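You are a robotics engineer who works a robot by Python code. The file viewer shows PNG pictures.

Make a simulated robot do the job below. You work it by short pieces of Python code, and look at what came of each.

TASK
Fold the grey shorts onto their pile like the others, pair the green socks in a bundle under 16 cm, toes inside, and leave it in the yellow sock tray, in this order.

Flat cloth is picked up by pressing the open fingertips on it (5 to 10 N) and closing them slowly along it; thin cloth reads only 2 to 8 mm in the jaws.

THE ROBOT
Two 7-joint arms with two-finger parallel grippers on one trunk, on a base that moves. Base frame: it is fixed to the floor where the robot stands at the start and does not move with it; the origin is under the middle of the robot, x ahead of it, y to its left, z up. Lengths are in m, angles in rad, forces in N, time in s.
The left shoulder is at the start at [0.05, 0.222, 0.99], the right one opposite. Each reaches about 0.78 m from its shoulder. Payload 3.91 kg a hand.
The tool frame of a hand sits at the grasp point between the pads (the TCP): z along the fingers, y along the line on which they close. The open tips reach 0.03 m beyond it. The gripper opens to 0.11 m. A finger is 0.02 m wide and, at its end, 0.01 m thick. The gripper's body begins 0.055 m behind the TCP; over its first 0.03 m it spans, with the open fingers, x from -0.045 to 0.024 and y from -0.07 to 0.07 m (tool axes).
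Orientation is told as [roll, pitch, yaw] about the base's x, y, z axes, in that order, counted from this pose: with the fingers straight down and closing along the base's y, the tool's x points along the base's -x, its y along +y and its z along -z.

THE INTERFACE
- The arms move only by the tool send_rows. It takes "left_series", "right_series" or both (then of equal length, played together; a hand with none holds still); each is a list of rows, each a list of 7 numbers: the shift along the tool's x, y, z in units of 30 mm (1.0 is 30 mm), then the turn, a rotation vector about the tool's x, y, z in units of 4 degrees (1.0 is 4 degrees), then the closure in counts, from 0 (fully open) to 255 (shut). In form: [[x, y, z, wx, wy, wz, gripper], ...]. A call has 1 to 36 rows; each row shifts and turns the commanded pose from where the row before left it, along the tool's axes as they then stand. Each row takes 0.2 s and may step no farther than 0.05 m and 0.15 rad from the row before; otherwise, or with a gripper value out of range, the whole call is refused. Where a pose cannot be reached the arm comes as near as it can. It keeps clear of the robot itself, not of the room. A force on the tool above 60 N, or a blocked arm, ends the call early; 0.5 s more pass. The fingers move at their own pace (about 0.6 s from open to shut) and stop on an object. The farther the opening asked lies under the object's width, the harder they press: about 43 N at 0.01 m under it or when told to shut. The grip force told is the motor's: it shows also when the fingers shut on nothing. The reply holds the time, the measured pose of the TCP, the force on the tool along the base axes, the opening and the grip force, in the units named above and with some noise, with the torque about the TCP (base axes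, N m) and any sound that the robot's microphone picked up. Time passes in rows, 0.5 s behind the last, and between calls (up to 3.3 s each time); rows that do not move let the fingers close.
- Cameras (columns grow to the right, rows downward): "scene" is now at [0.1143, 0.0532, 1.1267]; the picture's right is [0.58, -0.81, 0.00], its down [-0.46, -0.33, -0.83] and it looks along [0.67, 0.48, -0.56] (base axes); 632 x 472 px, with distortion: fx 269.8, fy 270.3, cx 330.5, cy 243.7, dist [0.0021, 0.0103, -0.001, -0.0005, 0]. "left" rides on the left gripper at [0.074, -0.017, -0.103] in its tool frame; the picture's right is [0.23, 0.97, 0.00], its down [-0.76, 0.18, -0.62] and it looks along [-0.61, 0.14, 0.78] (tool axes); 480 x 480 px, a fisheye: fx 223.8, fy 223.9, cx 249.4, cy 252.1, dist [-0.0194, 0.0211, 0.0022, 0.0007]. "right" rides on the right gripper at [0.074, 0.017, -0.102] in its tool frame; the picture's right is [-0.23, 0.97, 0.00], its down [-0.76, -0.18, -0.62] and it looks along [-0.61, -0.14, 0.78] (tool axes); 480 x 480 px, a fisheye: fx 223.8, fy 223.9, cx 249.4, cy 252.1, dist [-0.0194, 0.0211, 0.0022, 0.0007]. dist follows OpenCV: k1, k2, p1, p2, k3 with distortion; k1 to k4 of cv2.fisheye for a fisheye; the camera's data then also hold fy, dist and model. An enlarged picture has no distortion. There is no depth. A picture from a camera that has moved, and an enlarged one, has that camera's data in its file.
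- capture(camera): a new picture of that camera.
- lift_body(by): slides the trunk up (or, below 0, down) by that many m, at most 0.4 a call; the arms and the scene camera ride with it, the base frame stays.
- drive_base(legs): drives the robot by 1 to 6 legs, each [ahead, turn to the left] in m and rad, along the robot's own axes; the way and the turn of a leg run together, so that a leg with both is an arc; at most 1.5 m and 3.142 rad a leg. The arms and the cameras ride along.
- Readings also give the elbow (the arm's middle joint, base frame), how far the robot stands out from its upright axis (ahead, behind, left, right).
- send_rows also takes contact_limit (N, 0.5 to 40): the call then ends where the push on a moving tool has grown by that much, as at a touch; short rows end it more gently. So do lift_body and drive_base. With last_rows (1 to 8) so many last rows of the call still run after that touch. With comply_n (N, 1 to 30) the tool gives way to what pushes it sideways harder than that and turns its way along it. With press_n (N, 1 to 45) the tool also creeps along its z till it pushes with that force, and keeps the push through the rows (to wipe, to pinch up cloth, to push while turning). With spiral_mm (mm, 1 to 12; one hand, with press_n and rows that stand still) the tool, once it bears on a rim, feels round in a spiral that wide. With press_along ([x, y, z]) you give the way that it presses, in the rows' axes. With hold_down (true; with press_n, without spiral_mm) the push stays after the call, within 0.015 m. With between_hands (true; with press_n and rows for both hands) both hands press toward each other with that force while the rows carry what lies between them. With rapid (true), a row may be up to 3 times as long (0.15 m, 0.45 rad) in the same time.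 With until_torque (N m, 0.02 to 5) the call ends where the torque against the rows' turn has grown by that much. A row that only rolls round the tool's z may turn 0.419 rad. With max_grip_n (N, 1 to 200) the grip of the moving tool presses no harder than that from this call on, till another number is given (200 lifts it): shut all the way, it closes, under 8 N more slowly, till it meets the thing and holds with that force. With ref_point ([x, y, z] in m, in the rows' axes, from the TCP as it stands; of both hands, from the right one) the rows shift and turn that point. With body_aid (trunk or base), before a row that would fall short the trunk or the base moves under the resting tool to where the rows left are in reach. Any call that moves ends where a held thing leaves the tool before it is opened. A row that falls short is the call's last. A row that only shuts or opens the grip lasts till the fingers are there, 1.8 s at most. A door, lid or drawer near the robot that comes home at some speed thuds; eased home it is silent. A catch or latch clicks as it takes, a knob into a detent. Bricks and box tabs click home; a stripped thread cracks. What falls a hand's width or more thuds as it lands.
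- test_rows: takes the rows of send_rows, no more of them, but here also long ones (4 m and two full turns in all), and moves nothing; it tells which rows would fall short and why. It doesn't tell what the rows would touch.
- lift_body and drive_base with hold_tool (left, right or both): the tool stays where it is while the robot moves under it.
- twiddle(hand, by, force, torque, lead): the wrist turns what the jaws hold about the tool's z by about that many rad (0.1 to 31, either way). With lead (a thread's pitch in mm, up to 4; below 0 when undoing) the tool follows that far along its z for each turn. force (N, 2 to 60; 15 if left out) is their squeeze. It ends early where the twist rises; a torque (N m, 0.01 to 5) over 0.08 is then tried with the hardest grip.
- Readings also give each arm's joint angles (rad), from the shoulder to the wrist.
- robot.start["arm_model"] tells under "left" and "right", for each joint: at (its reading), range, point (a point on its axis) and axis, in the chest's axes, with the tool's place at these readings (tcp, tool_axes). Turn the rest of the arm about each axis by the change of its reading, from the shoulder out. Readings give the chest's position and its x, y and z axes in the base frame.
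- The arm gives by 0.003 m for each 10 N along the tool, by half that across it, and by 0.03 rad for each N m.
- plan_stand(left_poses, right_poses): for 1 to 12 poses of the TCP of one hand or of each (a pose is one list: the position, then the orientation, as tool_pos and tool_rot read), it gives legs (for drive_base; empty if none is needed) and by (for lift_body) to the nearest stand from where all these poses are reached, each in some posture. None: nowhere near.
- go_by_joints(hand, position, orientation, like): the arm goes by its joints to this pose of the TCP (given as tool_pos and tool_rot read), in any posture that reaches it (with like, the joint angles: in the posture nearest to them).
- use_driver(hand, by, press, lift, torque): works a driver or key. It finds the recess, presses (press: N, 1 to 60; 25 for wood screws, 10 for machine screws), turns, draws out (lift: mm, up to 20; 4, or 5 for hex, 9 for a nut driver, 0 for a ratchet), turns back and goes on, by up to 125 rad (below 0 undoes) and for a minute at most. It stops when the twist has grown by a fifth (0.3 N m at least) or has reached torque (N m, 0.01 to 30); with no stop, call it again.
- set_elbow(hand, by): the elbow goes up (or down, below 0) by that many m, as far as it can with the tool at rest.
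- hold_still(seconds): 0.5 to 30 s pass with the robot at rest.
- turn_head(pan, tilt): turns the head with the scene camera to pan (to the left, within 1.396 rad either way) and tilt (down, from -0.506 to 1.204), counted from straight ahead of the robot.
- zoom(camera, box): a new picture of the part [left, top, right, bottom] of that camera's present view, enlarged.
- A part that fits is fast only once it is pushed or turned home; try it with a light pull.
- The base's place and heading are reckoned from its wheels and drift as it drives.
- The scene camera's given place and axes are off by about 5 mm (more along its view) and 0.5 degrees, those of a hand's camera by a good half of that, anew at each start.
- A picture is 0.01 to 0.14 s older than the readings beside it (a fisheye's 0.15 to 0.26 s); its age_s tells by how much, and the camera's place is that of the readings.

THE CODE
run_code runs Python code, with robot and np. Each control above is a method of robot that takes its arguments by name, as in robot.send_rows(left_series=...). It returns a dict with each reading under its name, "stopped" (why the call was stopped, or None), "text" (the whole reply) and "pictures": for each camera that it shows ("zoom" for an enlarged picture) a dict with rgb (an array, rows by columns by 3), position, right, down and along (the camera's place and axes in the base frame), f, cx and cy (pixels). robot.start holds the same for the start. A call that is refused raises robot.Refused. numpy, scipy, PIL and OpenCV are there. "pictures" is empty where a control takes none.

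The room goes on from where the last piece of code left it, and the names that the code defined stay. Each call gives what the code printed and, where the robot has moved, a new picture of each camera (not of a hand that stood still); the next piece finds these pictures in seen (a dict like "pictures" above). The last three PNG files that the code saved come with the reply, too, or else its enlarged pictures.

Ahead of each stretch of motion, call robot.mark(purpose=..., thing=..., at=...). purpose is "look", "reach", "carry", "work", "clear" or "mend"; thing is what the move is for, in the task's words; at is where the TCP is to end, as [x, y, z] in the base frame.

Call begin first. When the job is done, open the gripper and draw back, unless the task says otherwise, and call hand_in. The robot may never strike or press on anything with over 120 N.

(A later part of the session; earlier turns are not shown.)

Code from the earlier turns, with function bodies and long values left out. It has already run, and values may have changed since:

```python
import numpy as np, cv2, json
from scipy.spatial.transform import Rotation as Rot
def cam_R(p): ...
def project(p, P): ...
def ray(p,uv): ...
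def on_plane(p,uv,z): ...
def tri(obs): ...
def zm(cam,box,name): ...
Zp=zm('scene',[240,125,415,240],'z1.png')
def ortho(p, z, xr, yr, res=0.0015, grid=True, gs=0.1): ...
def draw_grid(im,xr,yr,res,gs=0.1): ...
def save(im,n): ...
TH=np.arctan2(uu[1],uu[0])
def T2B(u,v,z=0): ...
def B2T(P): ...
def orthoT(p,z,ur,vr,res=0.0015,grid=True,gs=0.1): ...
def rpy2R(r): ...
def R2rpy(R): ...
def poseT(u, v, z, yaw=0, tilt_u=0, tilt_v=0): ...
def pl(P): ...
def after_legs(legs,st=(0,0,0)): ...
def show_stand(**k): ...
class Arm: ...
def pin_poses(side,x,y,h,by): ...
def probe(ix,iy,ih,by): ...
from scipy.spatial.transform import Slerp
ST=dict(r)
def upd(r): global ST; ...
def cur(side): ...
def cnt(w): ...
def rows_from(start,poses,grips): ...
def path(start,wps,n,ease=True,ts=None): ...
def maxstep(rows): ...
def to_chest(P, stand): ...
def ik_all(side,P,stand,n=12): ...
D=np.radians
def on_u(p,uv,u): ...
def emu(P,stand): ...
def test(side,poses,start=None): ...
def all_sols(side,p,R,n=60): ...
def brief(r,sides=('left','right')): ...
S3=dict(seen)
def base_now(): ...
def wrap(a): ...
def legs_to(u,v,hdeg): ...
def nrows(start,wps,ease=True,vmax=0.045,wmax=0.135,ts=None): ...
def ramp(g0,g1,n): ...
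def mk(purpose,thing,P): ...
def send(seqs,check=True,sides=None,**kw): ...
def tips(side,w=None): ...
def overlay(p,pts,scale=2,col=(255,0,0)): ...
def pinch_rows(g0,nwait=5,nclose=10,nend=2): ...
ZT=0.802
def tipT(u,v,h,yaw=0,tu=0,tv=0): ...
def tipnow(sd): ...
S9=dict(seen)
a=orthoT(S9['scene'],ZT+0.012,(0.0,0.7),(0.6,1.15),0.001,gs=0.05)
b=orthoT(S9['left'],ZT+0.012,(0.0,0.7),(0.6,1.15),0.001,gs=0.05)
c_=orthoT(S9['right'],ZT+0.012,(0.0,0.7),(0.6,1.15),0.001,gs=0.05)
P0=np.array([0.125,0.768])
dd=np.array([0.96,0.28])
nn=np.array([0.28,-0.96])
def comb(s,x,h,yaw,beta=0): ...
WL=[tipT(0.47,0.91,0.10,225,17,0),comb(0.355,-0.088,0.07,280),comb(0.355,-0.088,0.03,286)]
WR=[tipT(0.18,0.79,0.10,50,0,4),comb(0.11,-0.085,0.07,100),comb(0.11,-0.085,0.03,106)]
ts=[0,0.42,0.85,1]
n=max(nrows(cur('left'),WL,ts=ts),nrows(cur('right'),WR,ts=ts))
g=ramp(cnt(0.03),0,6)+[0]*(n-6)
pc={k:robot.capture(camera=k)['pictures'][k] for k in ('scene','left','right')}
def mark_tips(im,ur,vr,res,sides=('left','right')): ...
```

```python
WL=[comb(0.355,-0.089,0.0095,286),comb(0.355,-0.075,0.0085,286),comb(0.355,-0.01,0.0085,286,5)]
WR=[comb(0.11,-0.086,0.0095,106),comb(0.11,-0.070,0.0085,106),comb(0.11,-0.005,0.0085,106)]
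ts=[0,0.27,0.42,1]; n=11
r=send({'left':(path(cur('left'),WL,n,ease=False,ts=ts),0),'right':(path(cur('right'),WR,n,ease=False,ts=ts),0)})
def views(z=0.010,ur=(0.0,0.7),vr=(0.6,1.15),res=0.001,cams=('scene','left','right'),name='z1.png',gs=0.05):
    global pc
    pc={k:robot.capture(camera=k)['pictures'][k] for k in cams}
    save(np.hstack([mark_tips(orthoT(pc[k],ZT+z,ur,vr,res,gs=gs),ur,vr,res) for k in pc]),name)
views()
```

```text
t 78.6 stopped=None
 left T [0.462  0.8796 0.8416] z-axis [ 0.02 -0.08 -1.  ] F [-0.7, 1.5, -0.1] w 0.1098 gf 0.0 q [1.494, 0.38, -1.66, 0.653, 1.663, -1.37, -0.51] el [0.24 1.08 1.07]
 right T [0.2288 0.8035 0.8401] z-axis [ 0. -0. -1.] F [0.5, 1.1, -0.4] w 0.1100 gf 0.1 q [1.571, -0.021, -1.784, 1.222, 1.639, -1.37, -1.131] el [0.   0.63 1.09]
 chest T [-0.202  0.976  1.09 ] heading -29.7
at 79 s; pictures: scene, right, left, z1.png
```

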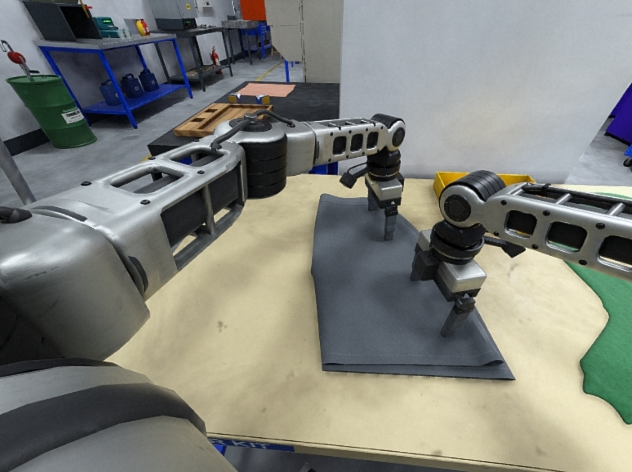

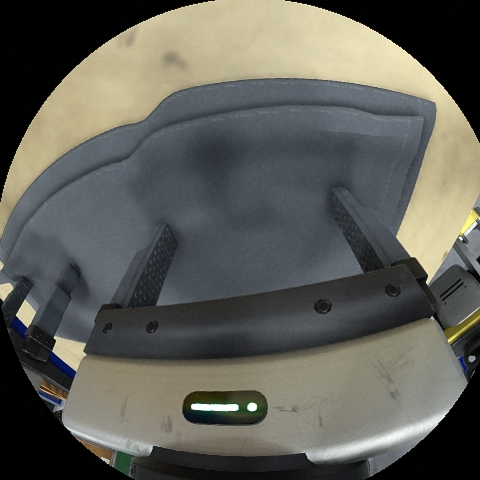

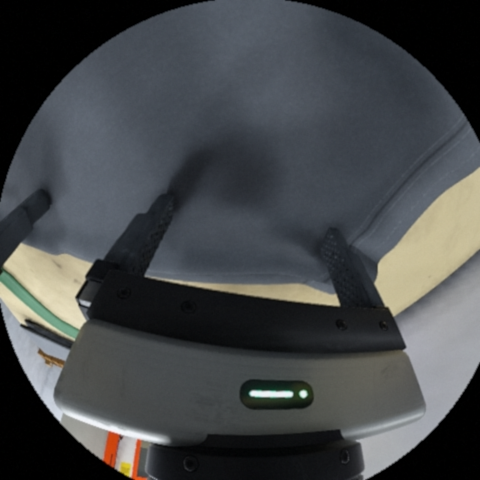

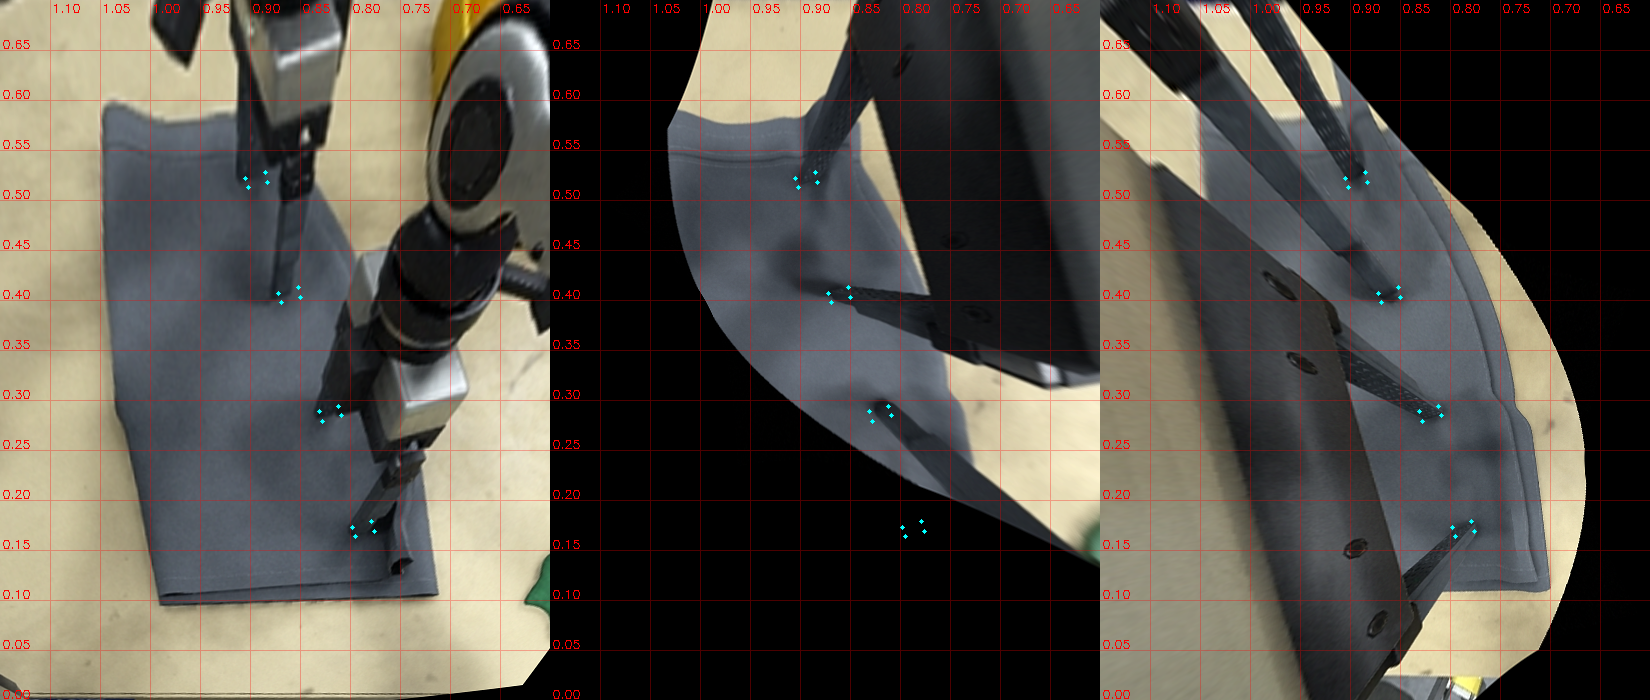

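```python
ur,vr=(-0.02,0.42),(-0.02,0.44)
for h in (0.03,):
    a=orthoT(S3['right'],ZT+h,ur,vr,0.0008,gs=0.05); b=orthoT(Zp,ZT+h,ur,vr,0.0008,gs=0.05); c_=orthoT(S3['left'],ZT+h,ur,vr,0.0008,gs=0.05)
    save(np.hstack([a,b,c_]),'z1.png')
save(cv2.resize(S3['right']['rgb'][170:300,160:330],None,fx=6,fy=6,interpolation=cv2.INTER_CUBIC),'z2.png')
```

```text
at 79 s; pictures: z1.png, z2.png
```

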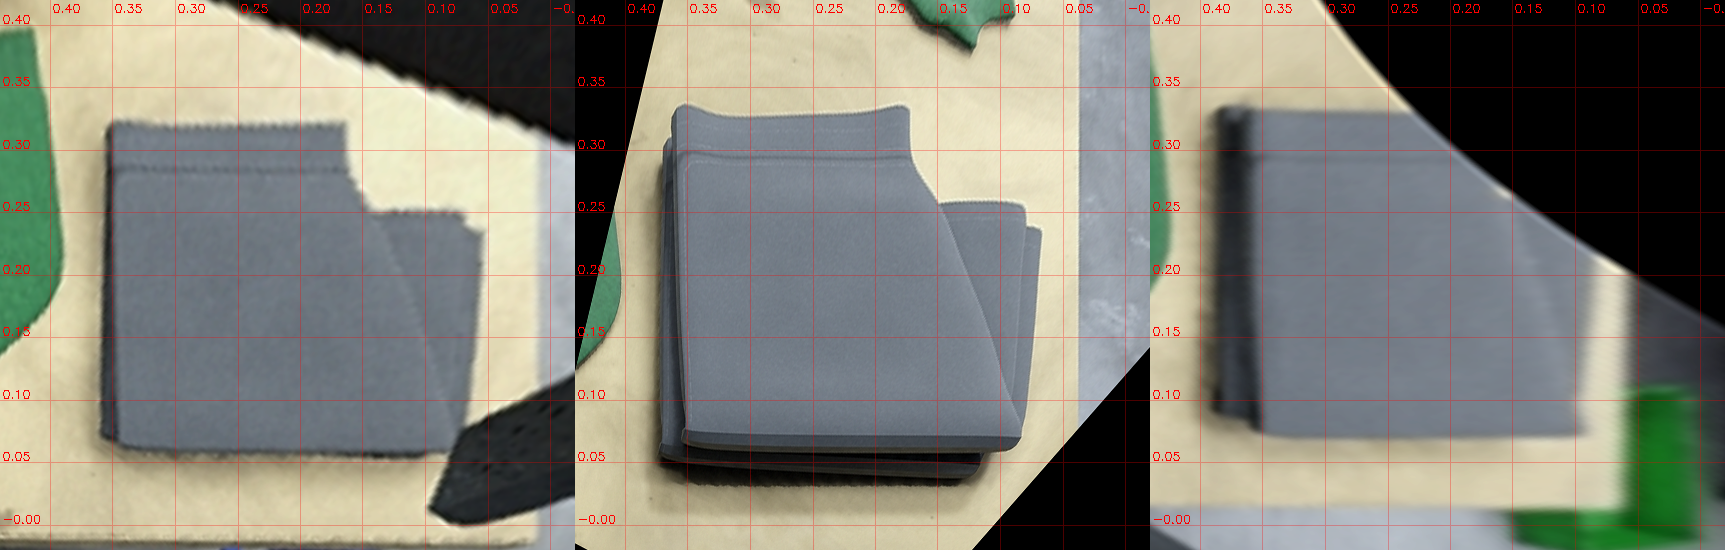

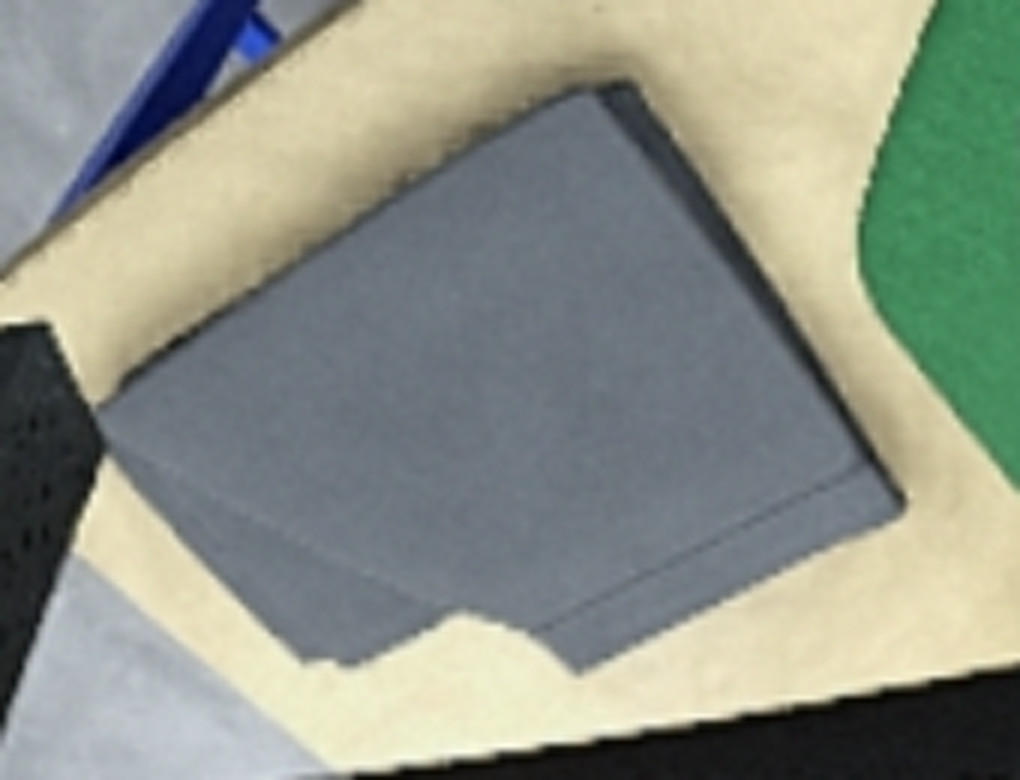

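```python
WL=[tipT(0.452,0.885,0.04,284),tipT(0.38,0.95,0.058,277),tipT(0.311,1.0,0.05,271.4)]
WR=[tipT(0.232,0.803,0.035,104),tipT(0.255,0.79,0.052,97),tipT(0.28,0.779,0.055,91.4)]
ts=[0,0.27,0.62,1]; n=8
mk('reach','grey shorts',tipT(0.312,0.777,0,91.4))
g=ramp(0,cnt(0.07),n)
r=send({'left':(path(cur('left'),WL,n,ts=ts),g),'right':(path(cur('right'),WR,n,ts=ts),g)})
c,h=base_now()
r=upd(robot.drive_base(legs=[[0.0,float(wrap(TH+D(-19)-h))]],hold_tool='both')); brief(r)
views()
```

```text
t 81.2 stopped=None
 left T [0.3098 1.0002 0.8807] z-axis [ 0. -0. -1.] F [1.8, -0.3, -0.3] w 0.0697 gf 0.1 q [1.635, 1.033, -1.716, 1.841, 1.578, -1.475, -0.22] el [0.22 1.27 1.1 ]
 right T [0.2806 0.7794 0.8864] z-axis [-0.01  0.   -1.  ] F [0.7, 0.7, -1.6] w 0.0699 gf 0.1 q [1.609, -0.147, -1.71, 0.841, 1.7, -1.491, -1.14] el [0.02 0.67 1.1 ]
 chest T [-0.202  0.976  1.09 ] heading -29.7
t 83.7 stopped=None
 left T [0.311  1.0015 0.8809] z-axis [ 0.01 -0.   -1.  ] F [-0.1, 0.1, 0.1] w 0.0697 gf 0.2 q [1.63, 0.726, -1.712, 1.646, 1.604, -1.463, -0.297] el [0.2  1.27 1.1 ]
 right T [0.2814 0.7803 0.8868] z-axis [-0.01 -0.   -1.  ] F [1.7, 0.6, 0.0] w 0.0699 gf 0.0 q [1.646, 0.175, -1.744, 1.169, 1.705, -1.459, -0.953] el [0.04 0.62 1.11]
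 chest T [-0.202  0.976  1.089] heading -18.9
at 84 s; pictures: scene, right, left, z1.png
```

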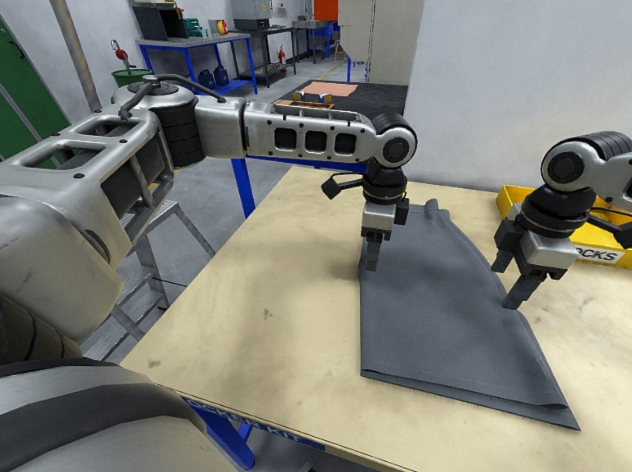

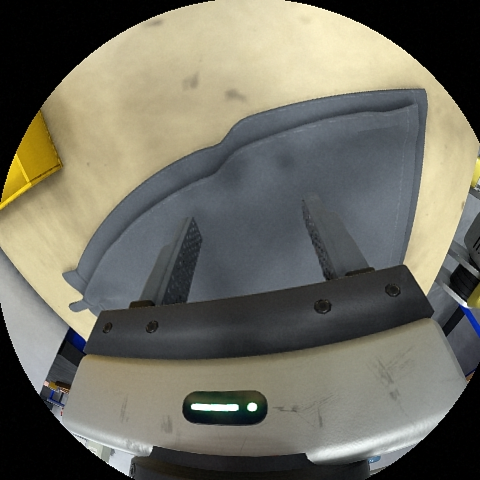

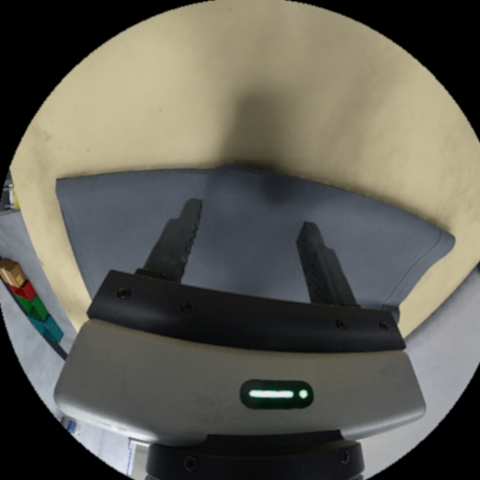

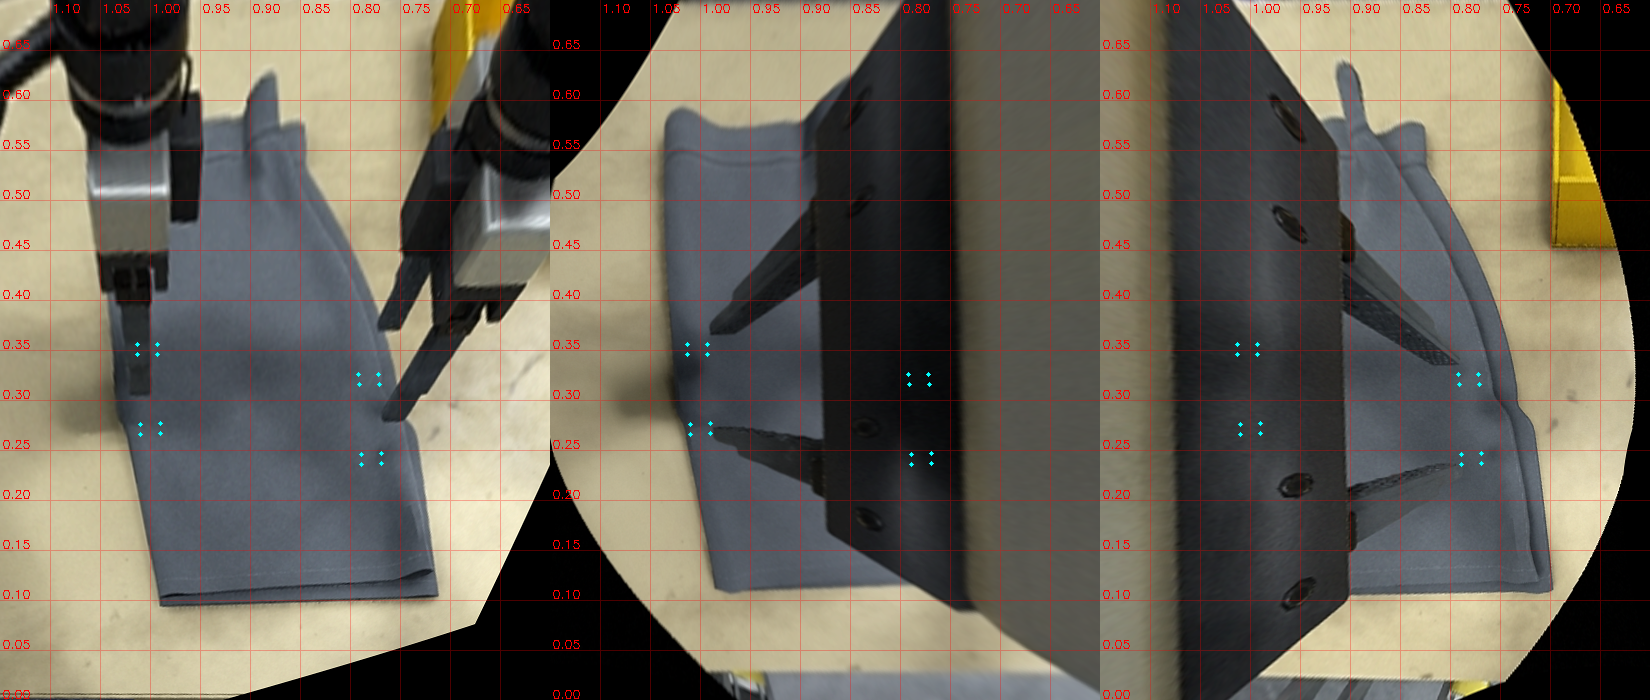

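```python
Za=zm('scene',[390,175,500,257],'z1.png')
Zb=zm('right',[40,240,140,340],'z2.png')
Zc=zm('scene',[470,350,600,447],'z3.png')
```

```text
at 84 s; pictures: z1.png, z2.png, z3.png
```

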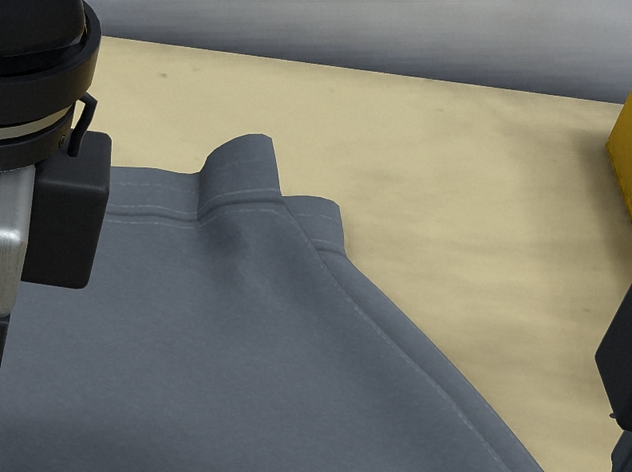

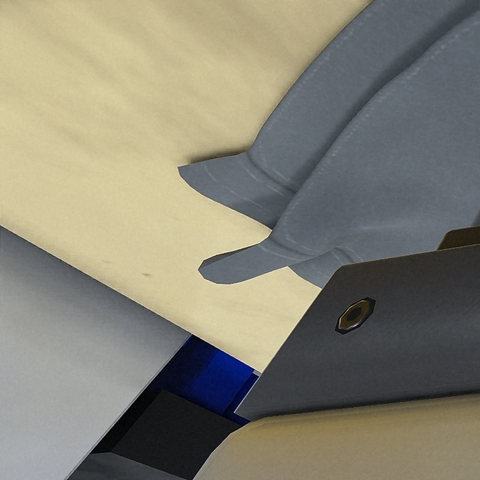

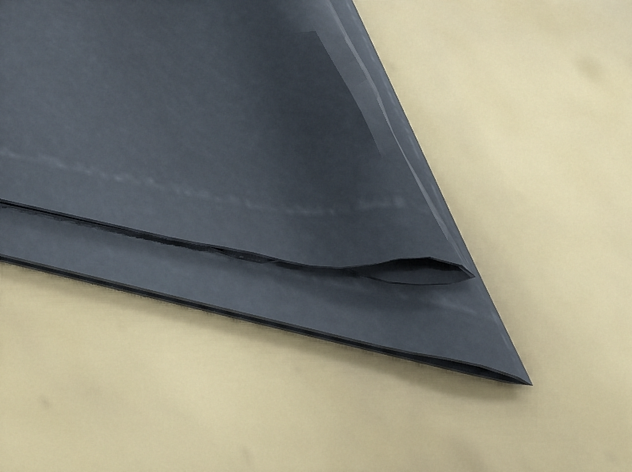

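```python
WL=[tipT(0.310,1.002,0.03,271.4),tipT(0.310,1.002,0.012,271.4)]
WR=[tipT(0.312,0.781,0.03,91.4),tipT(0.315,0.781,0.012,91.4)]
n=5; ts=[0,0.6,1]
r=send({'left':(path(cur('left'),WL,n,ts=ts),cnt(0.07)),'right':(path(cur('right'),WR,n,ts=ts),cnt(0.07))})
rows=pinch_rows(cnt(0.07),nwait=3,nclose=9,nend=1)
r=upd(robot.send_rows(left_series=rows,right_series=rows,press_n=8)); brief(r)
views()
Za=zm('left',[170,140,330,300],'z2.png'); Zb=zm('right',[170,140,330,300],'z3.png')
```

```text
t 85.1 stopped=None
 left T [0.31   1.0019 0.8436] z-axis [ 0. -0. -1.] F [-0.1, -0.6, 1.4] w 0.0697 gf 0.0 q [1.557, 0.719, -1.731, 1.632, 1.55, -1.398, -0.302] el [0.2  1.26 1.08]
 right T [0.315  0.7807 0.8443] z-axis [-0.  0. -1.] F [0.5, 1.7, 0.0] w 0.0699 gf 0.1 q [1.543, 0.047, -1.749, 0.892, 1.665, -1.414, -1.084] el [0.06 0.66 1.08]
 chest T [-0.202  0.976  1.089] heading -18.9
t 89.1 stopped=None
 left T [0.3096 1.0008 0.836 ] z-axis [ 0.01 -0.01 -1.  ] F [1.4, -2.4, 7.7] w 0.0084 gf 34.8 q [1.536, 0.719, -1.73, 1.628, 1.532, -1.377, -0.302] el [0.2  1.26 1.08]
 right T [0.3157 0.7819 0.8378] z-axis [ 0.01  0.   -1.  ] F [0.9, 1.8, 10.5] w 0.0084 gf 43.1 q [1.527, 0.047, -1.745, 0.894, 1.646, -1.393, -1.082] el [0.06 0.66 1.07]
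 chest T [-0.203  0.976  1.089] heading -18.9
at 89 s; pictures: scene, right, left, z1.png, z2.png, z3.png
```

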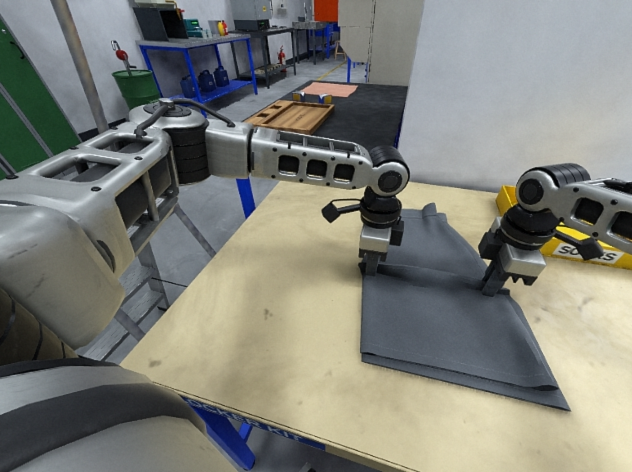

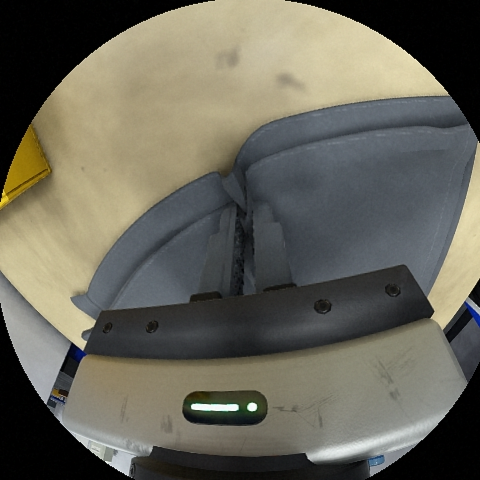

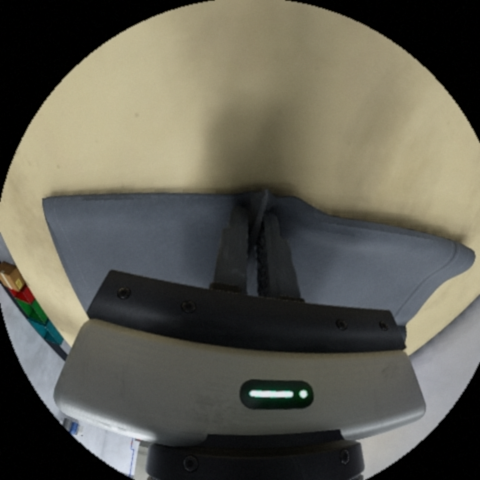

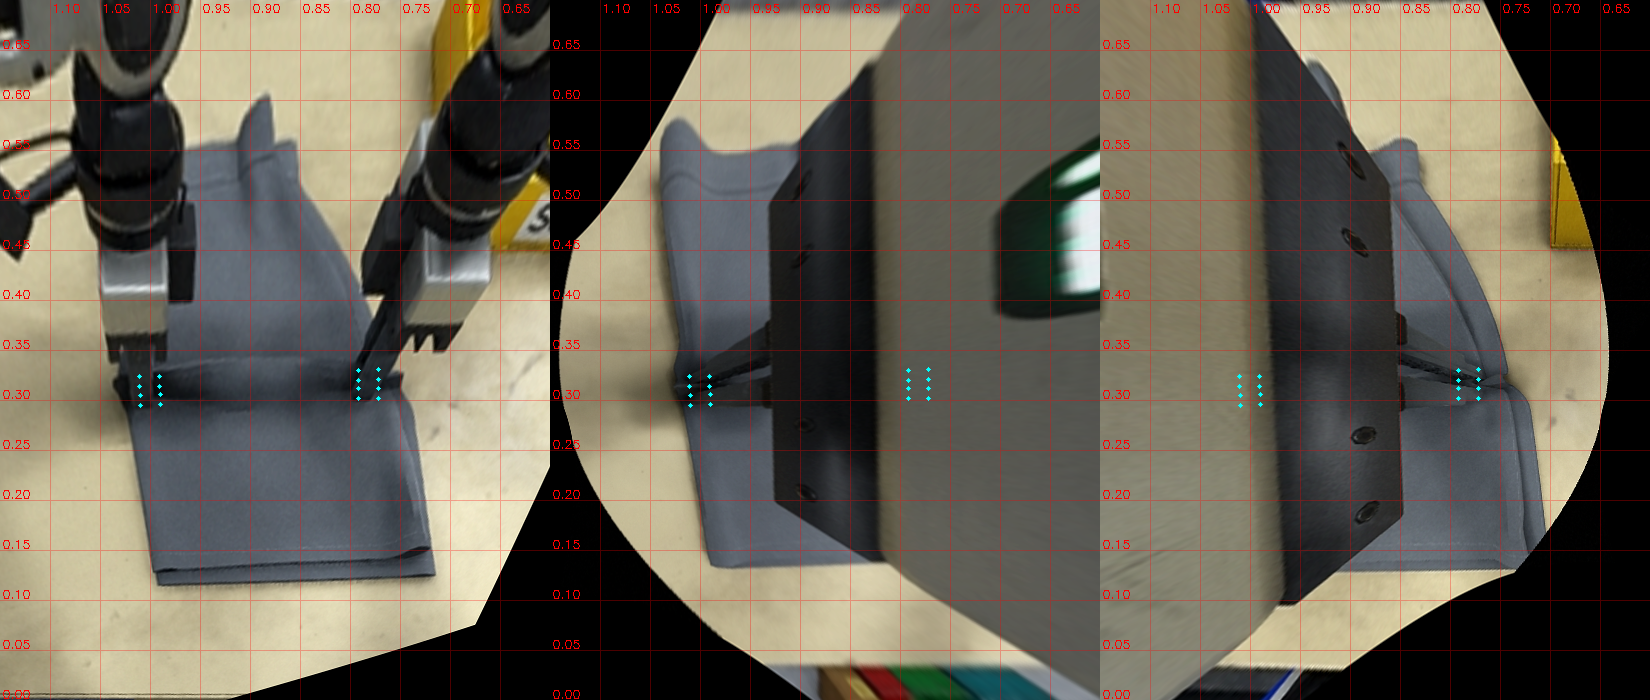

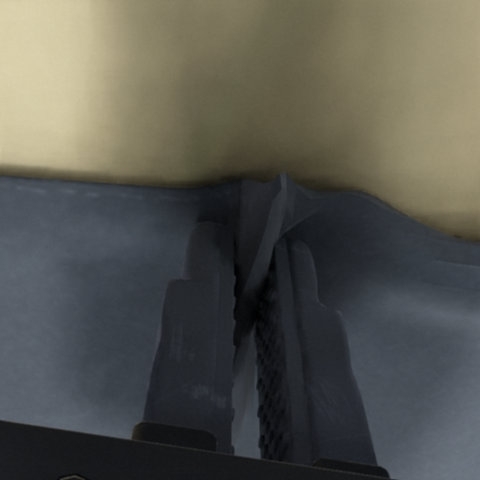

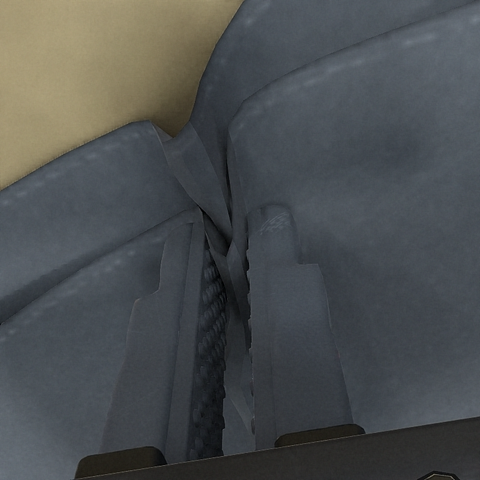

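```python
tl,tr=tipnow('left'),tipnow('right'); print(tl,tr)
mk('carry','grey shorts',tipT(0.09,0.105,0.05))
WL=[tipT(tl[0],tl[1],0.13,271.4)]; WR=[tipT(tr[0],tr[1],0.13,91.4)]
n=6
r=send({'left':(path(cur('left'),WL,n),255),'right':(path(cur('right'),WR,n),255)})
```

```text
[0.3098493  1.00047773 0.00400289] [0.31613518 0.78199248 0.00580307]
t 90.7 stopped=None
 left T [0.3113 1.0002 0.9571] z-axis [-0.    0.01 -1.  ] F [0.1, -0.7, -2.2] w 0.0080 gf 32.0 q [1.745, 0.71, -1.627, 1.613, 1.705, -1.634, -0.312] el [0.2  1.26 1.13]
 right T [0.3166 0.7817 0.9562] z-axis [-0.01 -0.   -1.  ] F [1.5, 0.4, -1.3] w 0.0071 gf 38.4 q [1.724, 0.033, -1.66, 0.857, 1.747, -1.616, -1.105] el [0.06 0.66 1.13]
 chest T [-0.202  0.976  1.089] heading -18.9
at 91 s; pictures: scene, right, left
```

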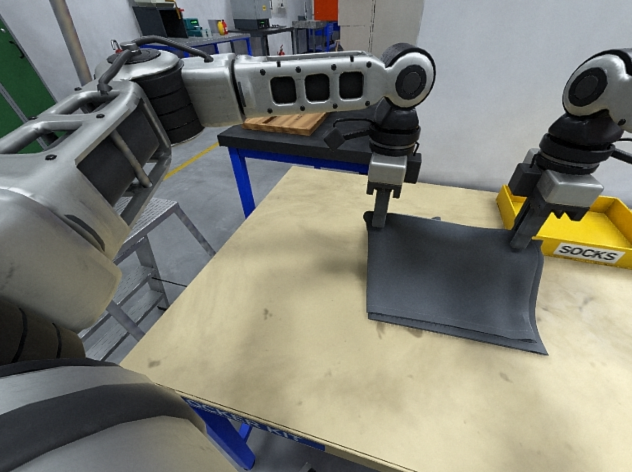

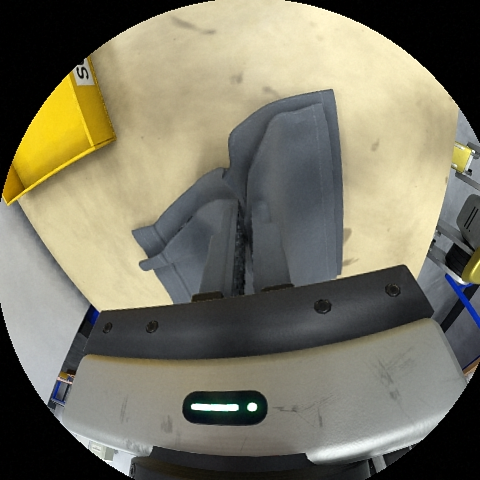

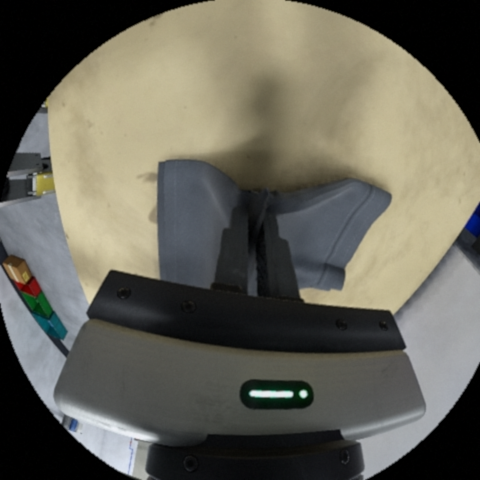

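```python
def stand_now():
    c=B2T(np.array(ST['chest position'])); return (c[0],c[1],np.degrees(base_now()[1]-TH),c[2]-0.99)
sP=(-0.21,0.30,-10,0.1)
PL=emu(tipT(0.32,0.322,0.325,271.4,15),sP); PR=emu(tipT(0.325,0.103,0.325,91.4,15),sP)
print(B2T(PL[0]),B2T(PR[0]))
def mid(a,b,s,dz=0):
    return a[0]+(b[0]-a[0])*s+np.array([0,0,dz]),Slerp([0,1],Rot.from_matrix([a[1],b[1]]))(s).as_matrix()
def up_then(sd,P):
    a=cur(sd); m=mid(a,P,0.12); m[0][2]=ZT+0.03+0.235
    return [m,P]
WL,WR=up_then('left',PL),up_then('right',PR); ts=[0,0.5,1]; n=11
# check the coming lay-down from the pile stand too
lay=lambda v,yaw,du:[emu(tipT(u+du,v,h,yaw,tu),sP) for u,h,tu in [(0.25,0.21,15),(0.17,0.13,18),(0.09,0.05,22)]]
test('left',WL+lay(0.322,271.4,0)); test('right',WR+lay(0.103,91.4,0.005))
r=send({'left':(path(cur('left'),WL,n,ts=ts),255),'right':(path(cur('right'),WR,n,ts=ts),255)})
```

```text
[0.3173743  0.91697    1.15452673] [0.28846001 0.69983382 1.15452243]
every row is in reach
every row is in reach
t 93.4 stopped=None
 left T [0.3179 0.9158 1.1542] z-axis [ 0.25 -0.04 -0.97] F [1.0, 1.5, -2.6] w 0.0080 gf 32.3 q [2.063, 0.372, -1.487, 1.255, 1.705, -1.836, -0.48] el [0.18 1.17 1.23]
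 right T [0.2893 0.7002 1.1545] z-axis [ 0.25 -0.04 -0.97] F [0.5, 1.1, -0.6] w 0.0071 gf 38.1 q [2.051, 0.283, -1.531, 1.011, 1.731, -1.744, -1.016] el [-0.    0.61  1.22]
 chest T [-0.202  0.976  1.089] heading -18.9
at 94 s; pictures: scene, right, left
```

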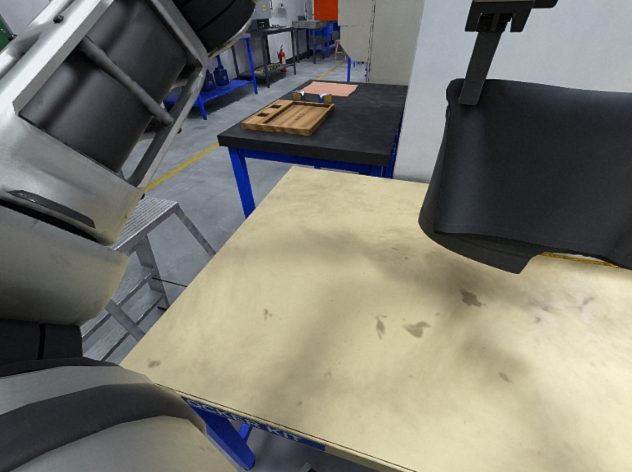

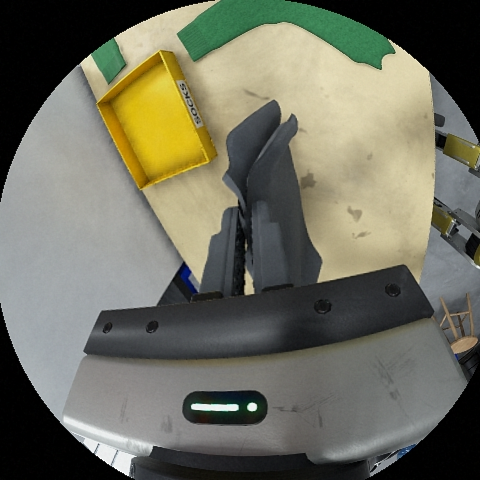

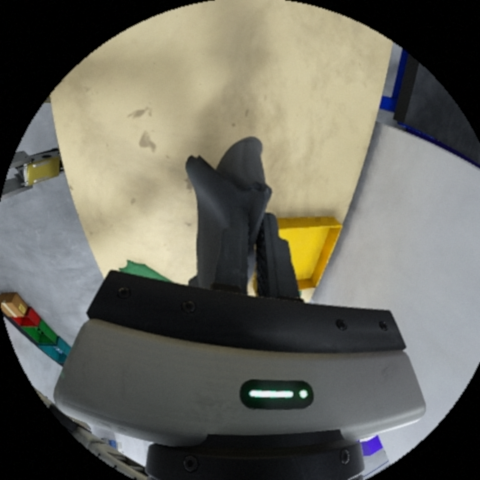

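```python
def probe_here(dx,dy,dh_deg):
    c,h0=base_now(); Rz=np.array([[np.cos(h0),-np.sin(h0)],[np.sin(h0),np.cos(h0)]])
    out=[]
    for xy in (c+Rz@np.array([dx,dy]),):
        h=h0+D(dh_deg); by=ST['chest position'][2]-0.99
        r=robot.plan_stand(left_poses=pin_poses('left',xy[0],xy[1],h,by),right_poses=pin_poses('right',xy[0],xy[1],h,by))
        out.append((B2T([xy[0],xy[1],0])[:2].round(3),round(np.degrees(h-TH)),r.get('legs')))
    return out
for a in [(0,0,-60),(0,0,-90),(0.075,-0.225,-60),(0.075,-0.225,-90),(0.15,-0.45,-60),(0.15,-0.45,-90),(0.225,-0.675,-60),(0.225,-0.675,-30),(0.225,-0.675,0)]: print(probe_here(*a))
```

```text
[(array([-0.202,  0.976]), -79, [[0.0, -1.047]])]
[(array([-0.202,  0.976]), -109, [[0.0, -1.571]])]
[(array([-0.204,  0.739]), -79, [[0.0, -1.25], [0.2372, 0.0], [0.0, 0.202]])]
[(array([-0.204,  0.739]), -109, [[0.0, -1.25], [0.2372, 0.0], [0.0, -0.321]])]
[(array([-0.206,  0.502]), -79, [[0.0, -1.25], [0.4743, 0.0], [0.0, 0.202]])]
[(array([-0.206,  0.502]), -109, [[0.0, -1.25], [0.4743, 0.0], [0.0, -0.321]])]
[(array([-0.208,  0.264]), -79, [[0.0, -1.25], [0.7115, 0.0], [0.0, 0.202]])]
[(array([-0.208,  0.264]), -49, [[0.0, -1.25], [0.7115, 0.0], [0.0, 0.726]])]
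[(array([-0.208,  0.264]), -19, [[0.0, -1.25], [0.7115, 0.0], [0.0, 1.25]])]
at 98 s; pictures: scene
```

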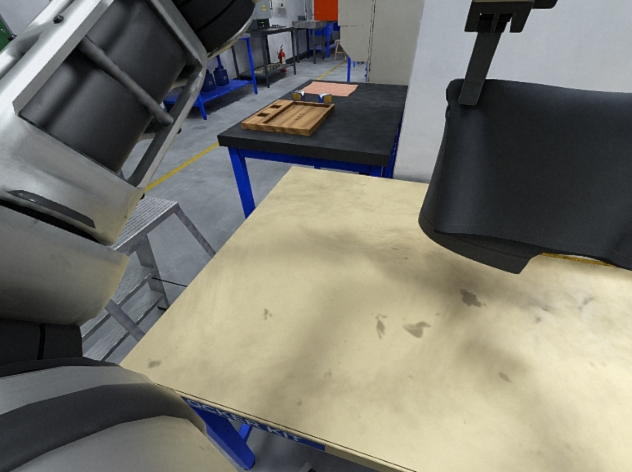

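```python
L=legs_to(-0.215,0.305,-10); print(L)
robot.turn_head(pan=0.1,tilt=0.8)
r=upd(robot.drive_base(legs=L)); brief(r)
```

```text
[[0.0, -1.260540905235667], [0.6709642783783569, 0.0], [0.0, 1.4157512085492119]]
t 109.6 stopped=None
 left T [0.318  0.3288 1.1539] z-axis [ 0.25  0.   -0.97] F [1.0, 0.0, -1.8] w 0.0076 gf 29.7 q [2.061, 0.37, -1.485, 1.251, 1.703, -1.838, -0.475] el [0.14 0.56 1.22]
 right T [0.323  0.1114 1.1545] z-axis [ 0.26 -0.   -0.97] F [0.9, 1.8, -0.6] w 0.0067 gf 36.8 q [2.065, 0.284, -1.555, 1.012, 1.754, -1.731, -1.016] el [ 0.05 -0.03  1.23]
 chest T [-0.205  0.307  1.088] heading -9.9
at 110 s; pictures: scene, right, left
```

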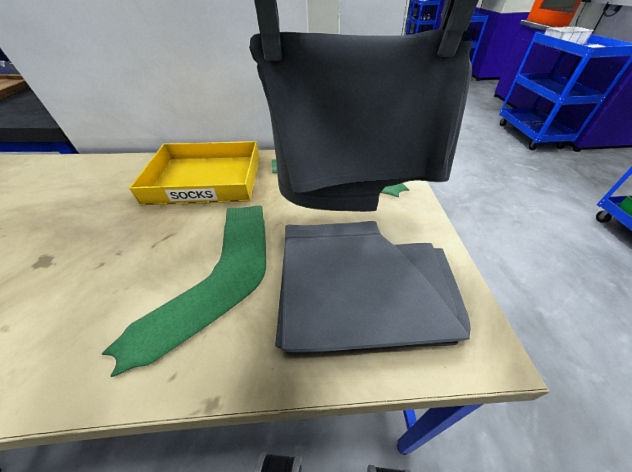

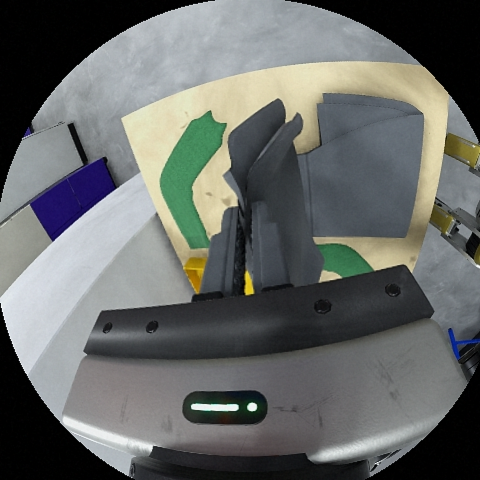

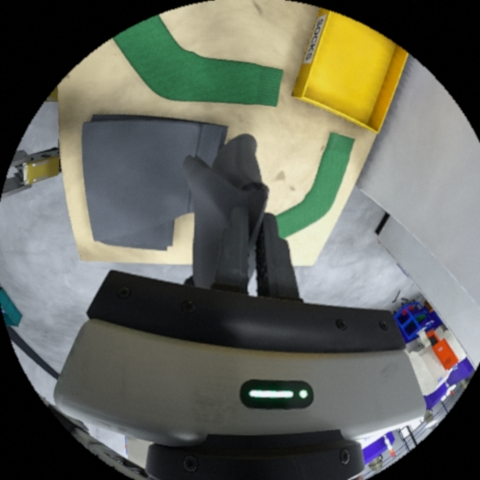

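```python
S10=dict(seen)
ur,vr=(-0.05,0.75),(-0.05,0.75)
save(np.hstack([orthoT(S10[k],ZT,ur,vr,0.0013,gs=0.05) for k in ('scene','left','right')]),'z1.png')
ur,vr=(-0.02,0.42),(-0.02,0.44)
save(np.hstack([mark_tips(orthoT(S10[k],ZT+0.03,ur,vr,0.0008,gs=0.05),ur,vr,0.0008) for k in ('scene','left','right')]),'z2.png')
Za=zm('scene',[230,10,500,230],'z3.png')
```

```text
at 112 s; pictures: z1.png, z2.png, z3.png
```

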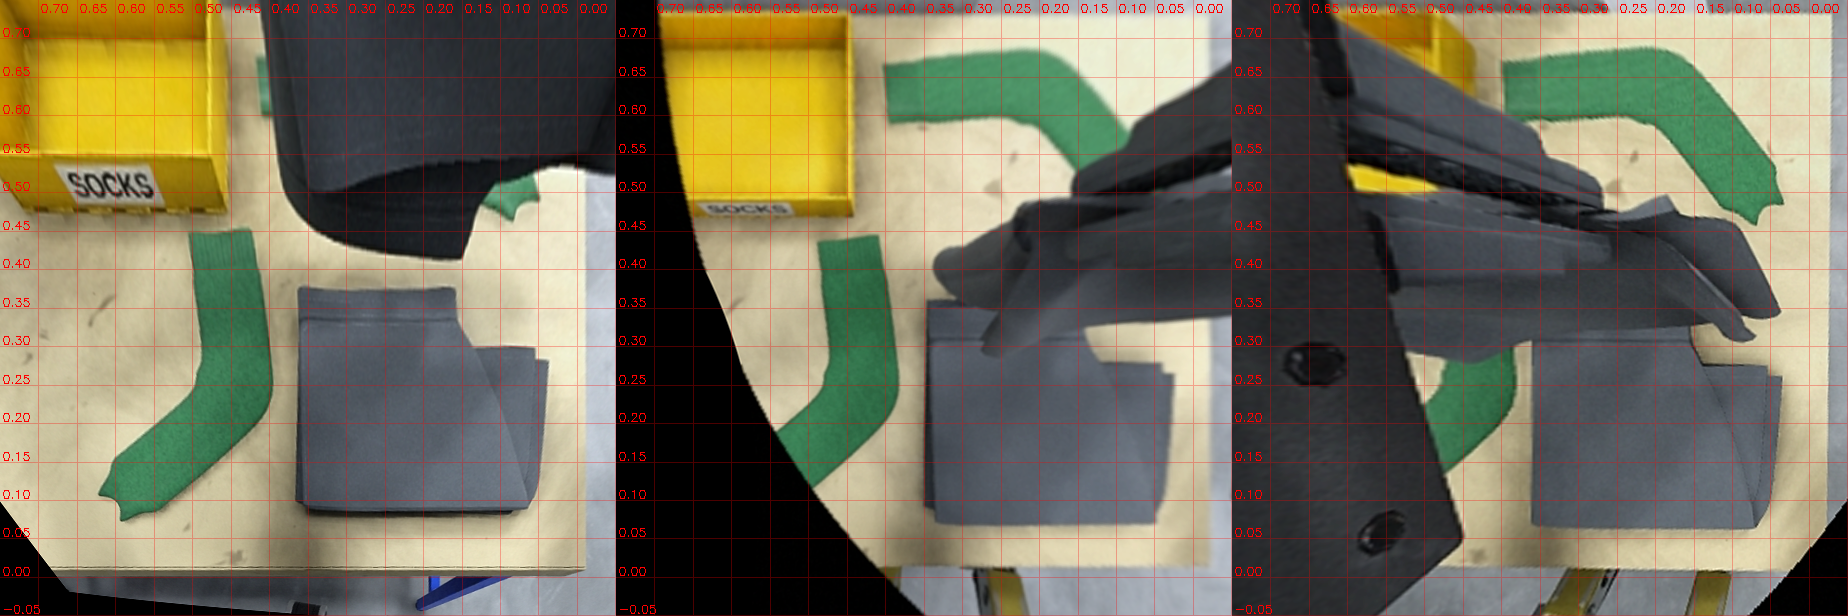

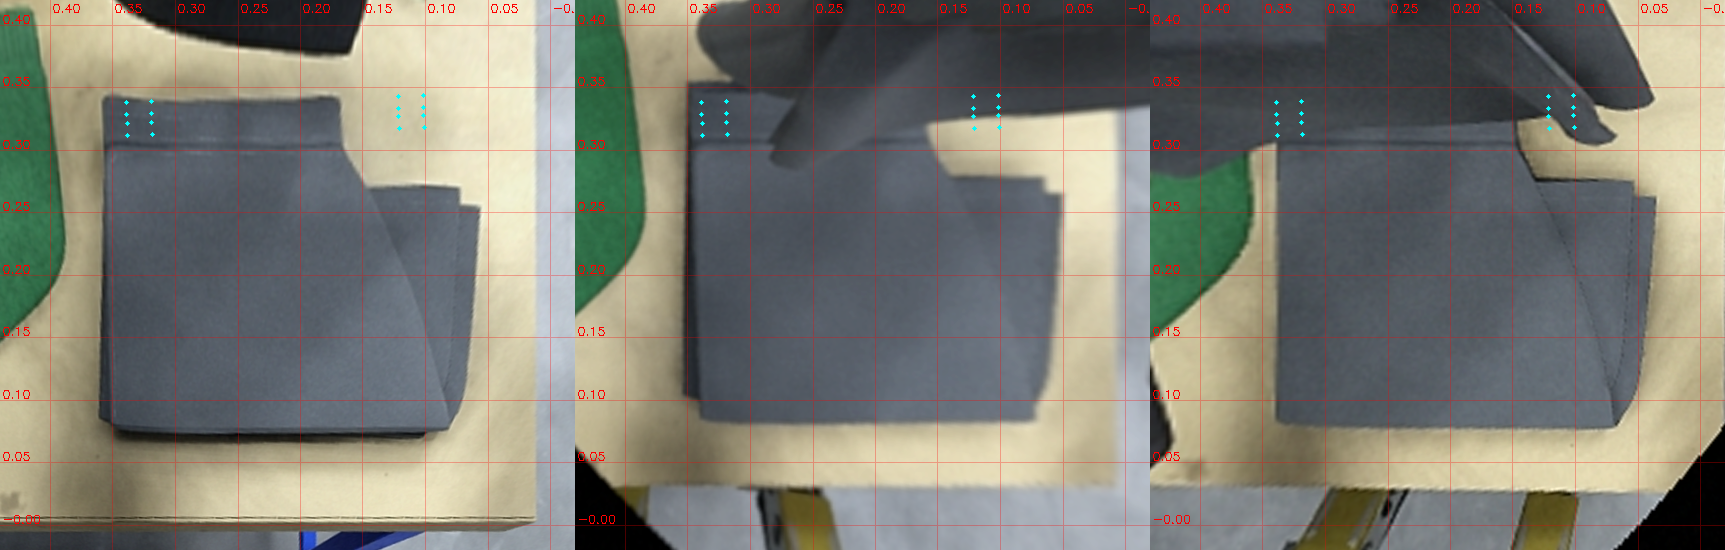

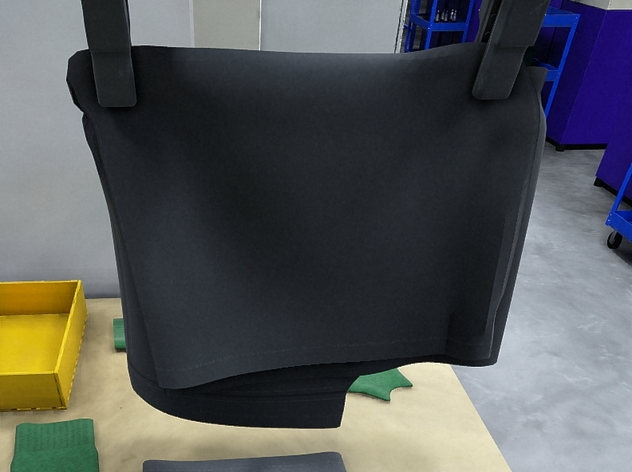

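```python
def both(pts,vl=0.315,vr_=0.095):
    return [tipT(u,vl,h,270.5,tu) for u,h,tu in pts],[tipT(u+0.002,vr_,h,90.5,tu) for u,h,tu in pts]
WL,WR=both([(0.362,0.275,17),(0.356,0.24,17),(0.318,0.205,17),(0.26,0.166,18)])
ts=[0,0.3,0.48,0.72,1]; n=13
r=send({'left':(path(cur('left'),WL,n,ts=ts),255),'right':(path(cur('right'),WR,n,ts=ts),255)})
Za=zm('scene',[240,130,520,360],'z3.png')
```

```text
t 115.1 stopped=None
 left T [0.2496 0.3153 0.9961] z-axis [ 0.31  0.   -0.95] F [2.7, 0.0, 0.6] w 0.0076 gf 29.7 q [1.834, 0.52, -1.583, 1.876, 1.508, -1.602, -0.045] el [0.16 0.6  1.16]
 right T [0.2526 0.0952 0.9962] z-axis [ 0.31 -0.   -0.95] F [1.0, 2.7, 0.4] w 0.0067 gf 36.9 q [1.868, 0.665, -1.658, 1.789, 1.562, -1.431, -0.621] el [ 0.01 -0.13  1.16]
 chest T [-0.205  0.307  1.089] heading -9.9
at 115 s; pictures: scene, right, left, z3.png
```

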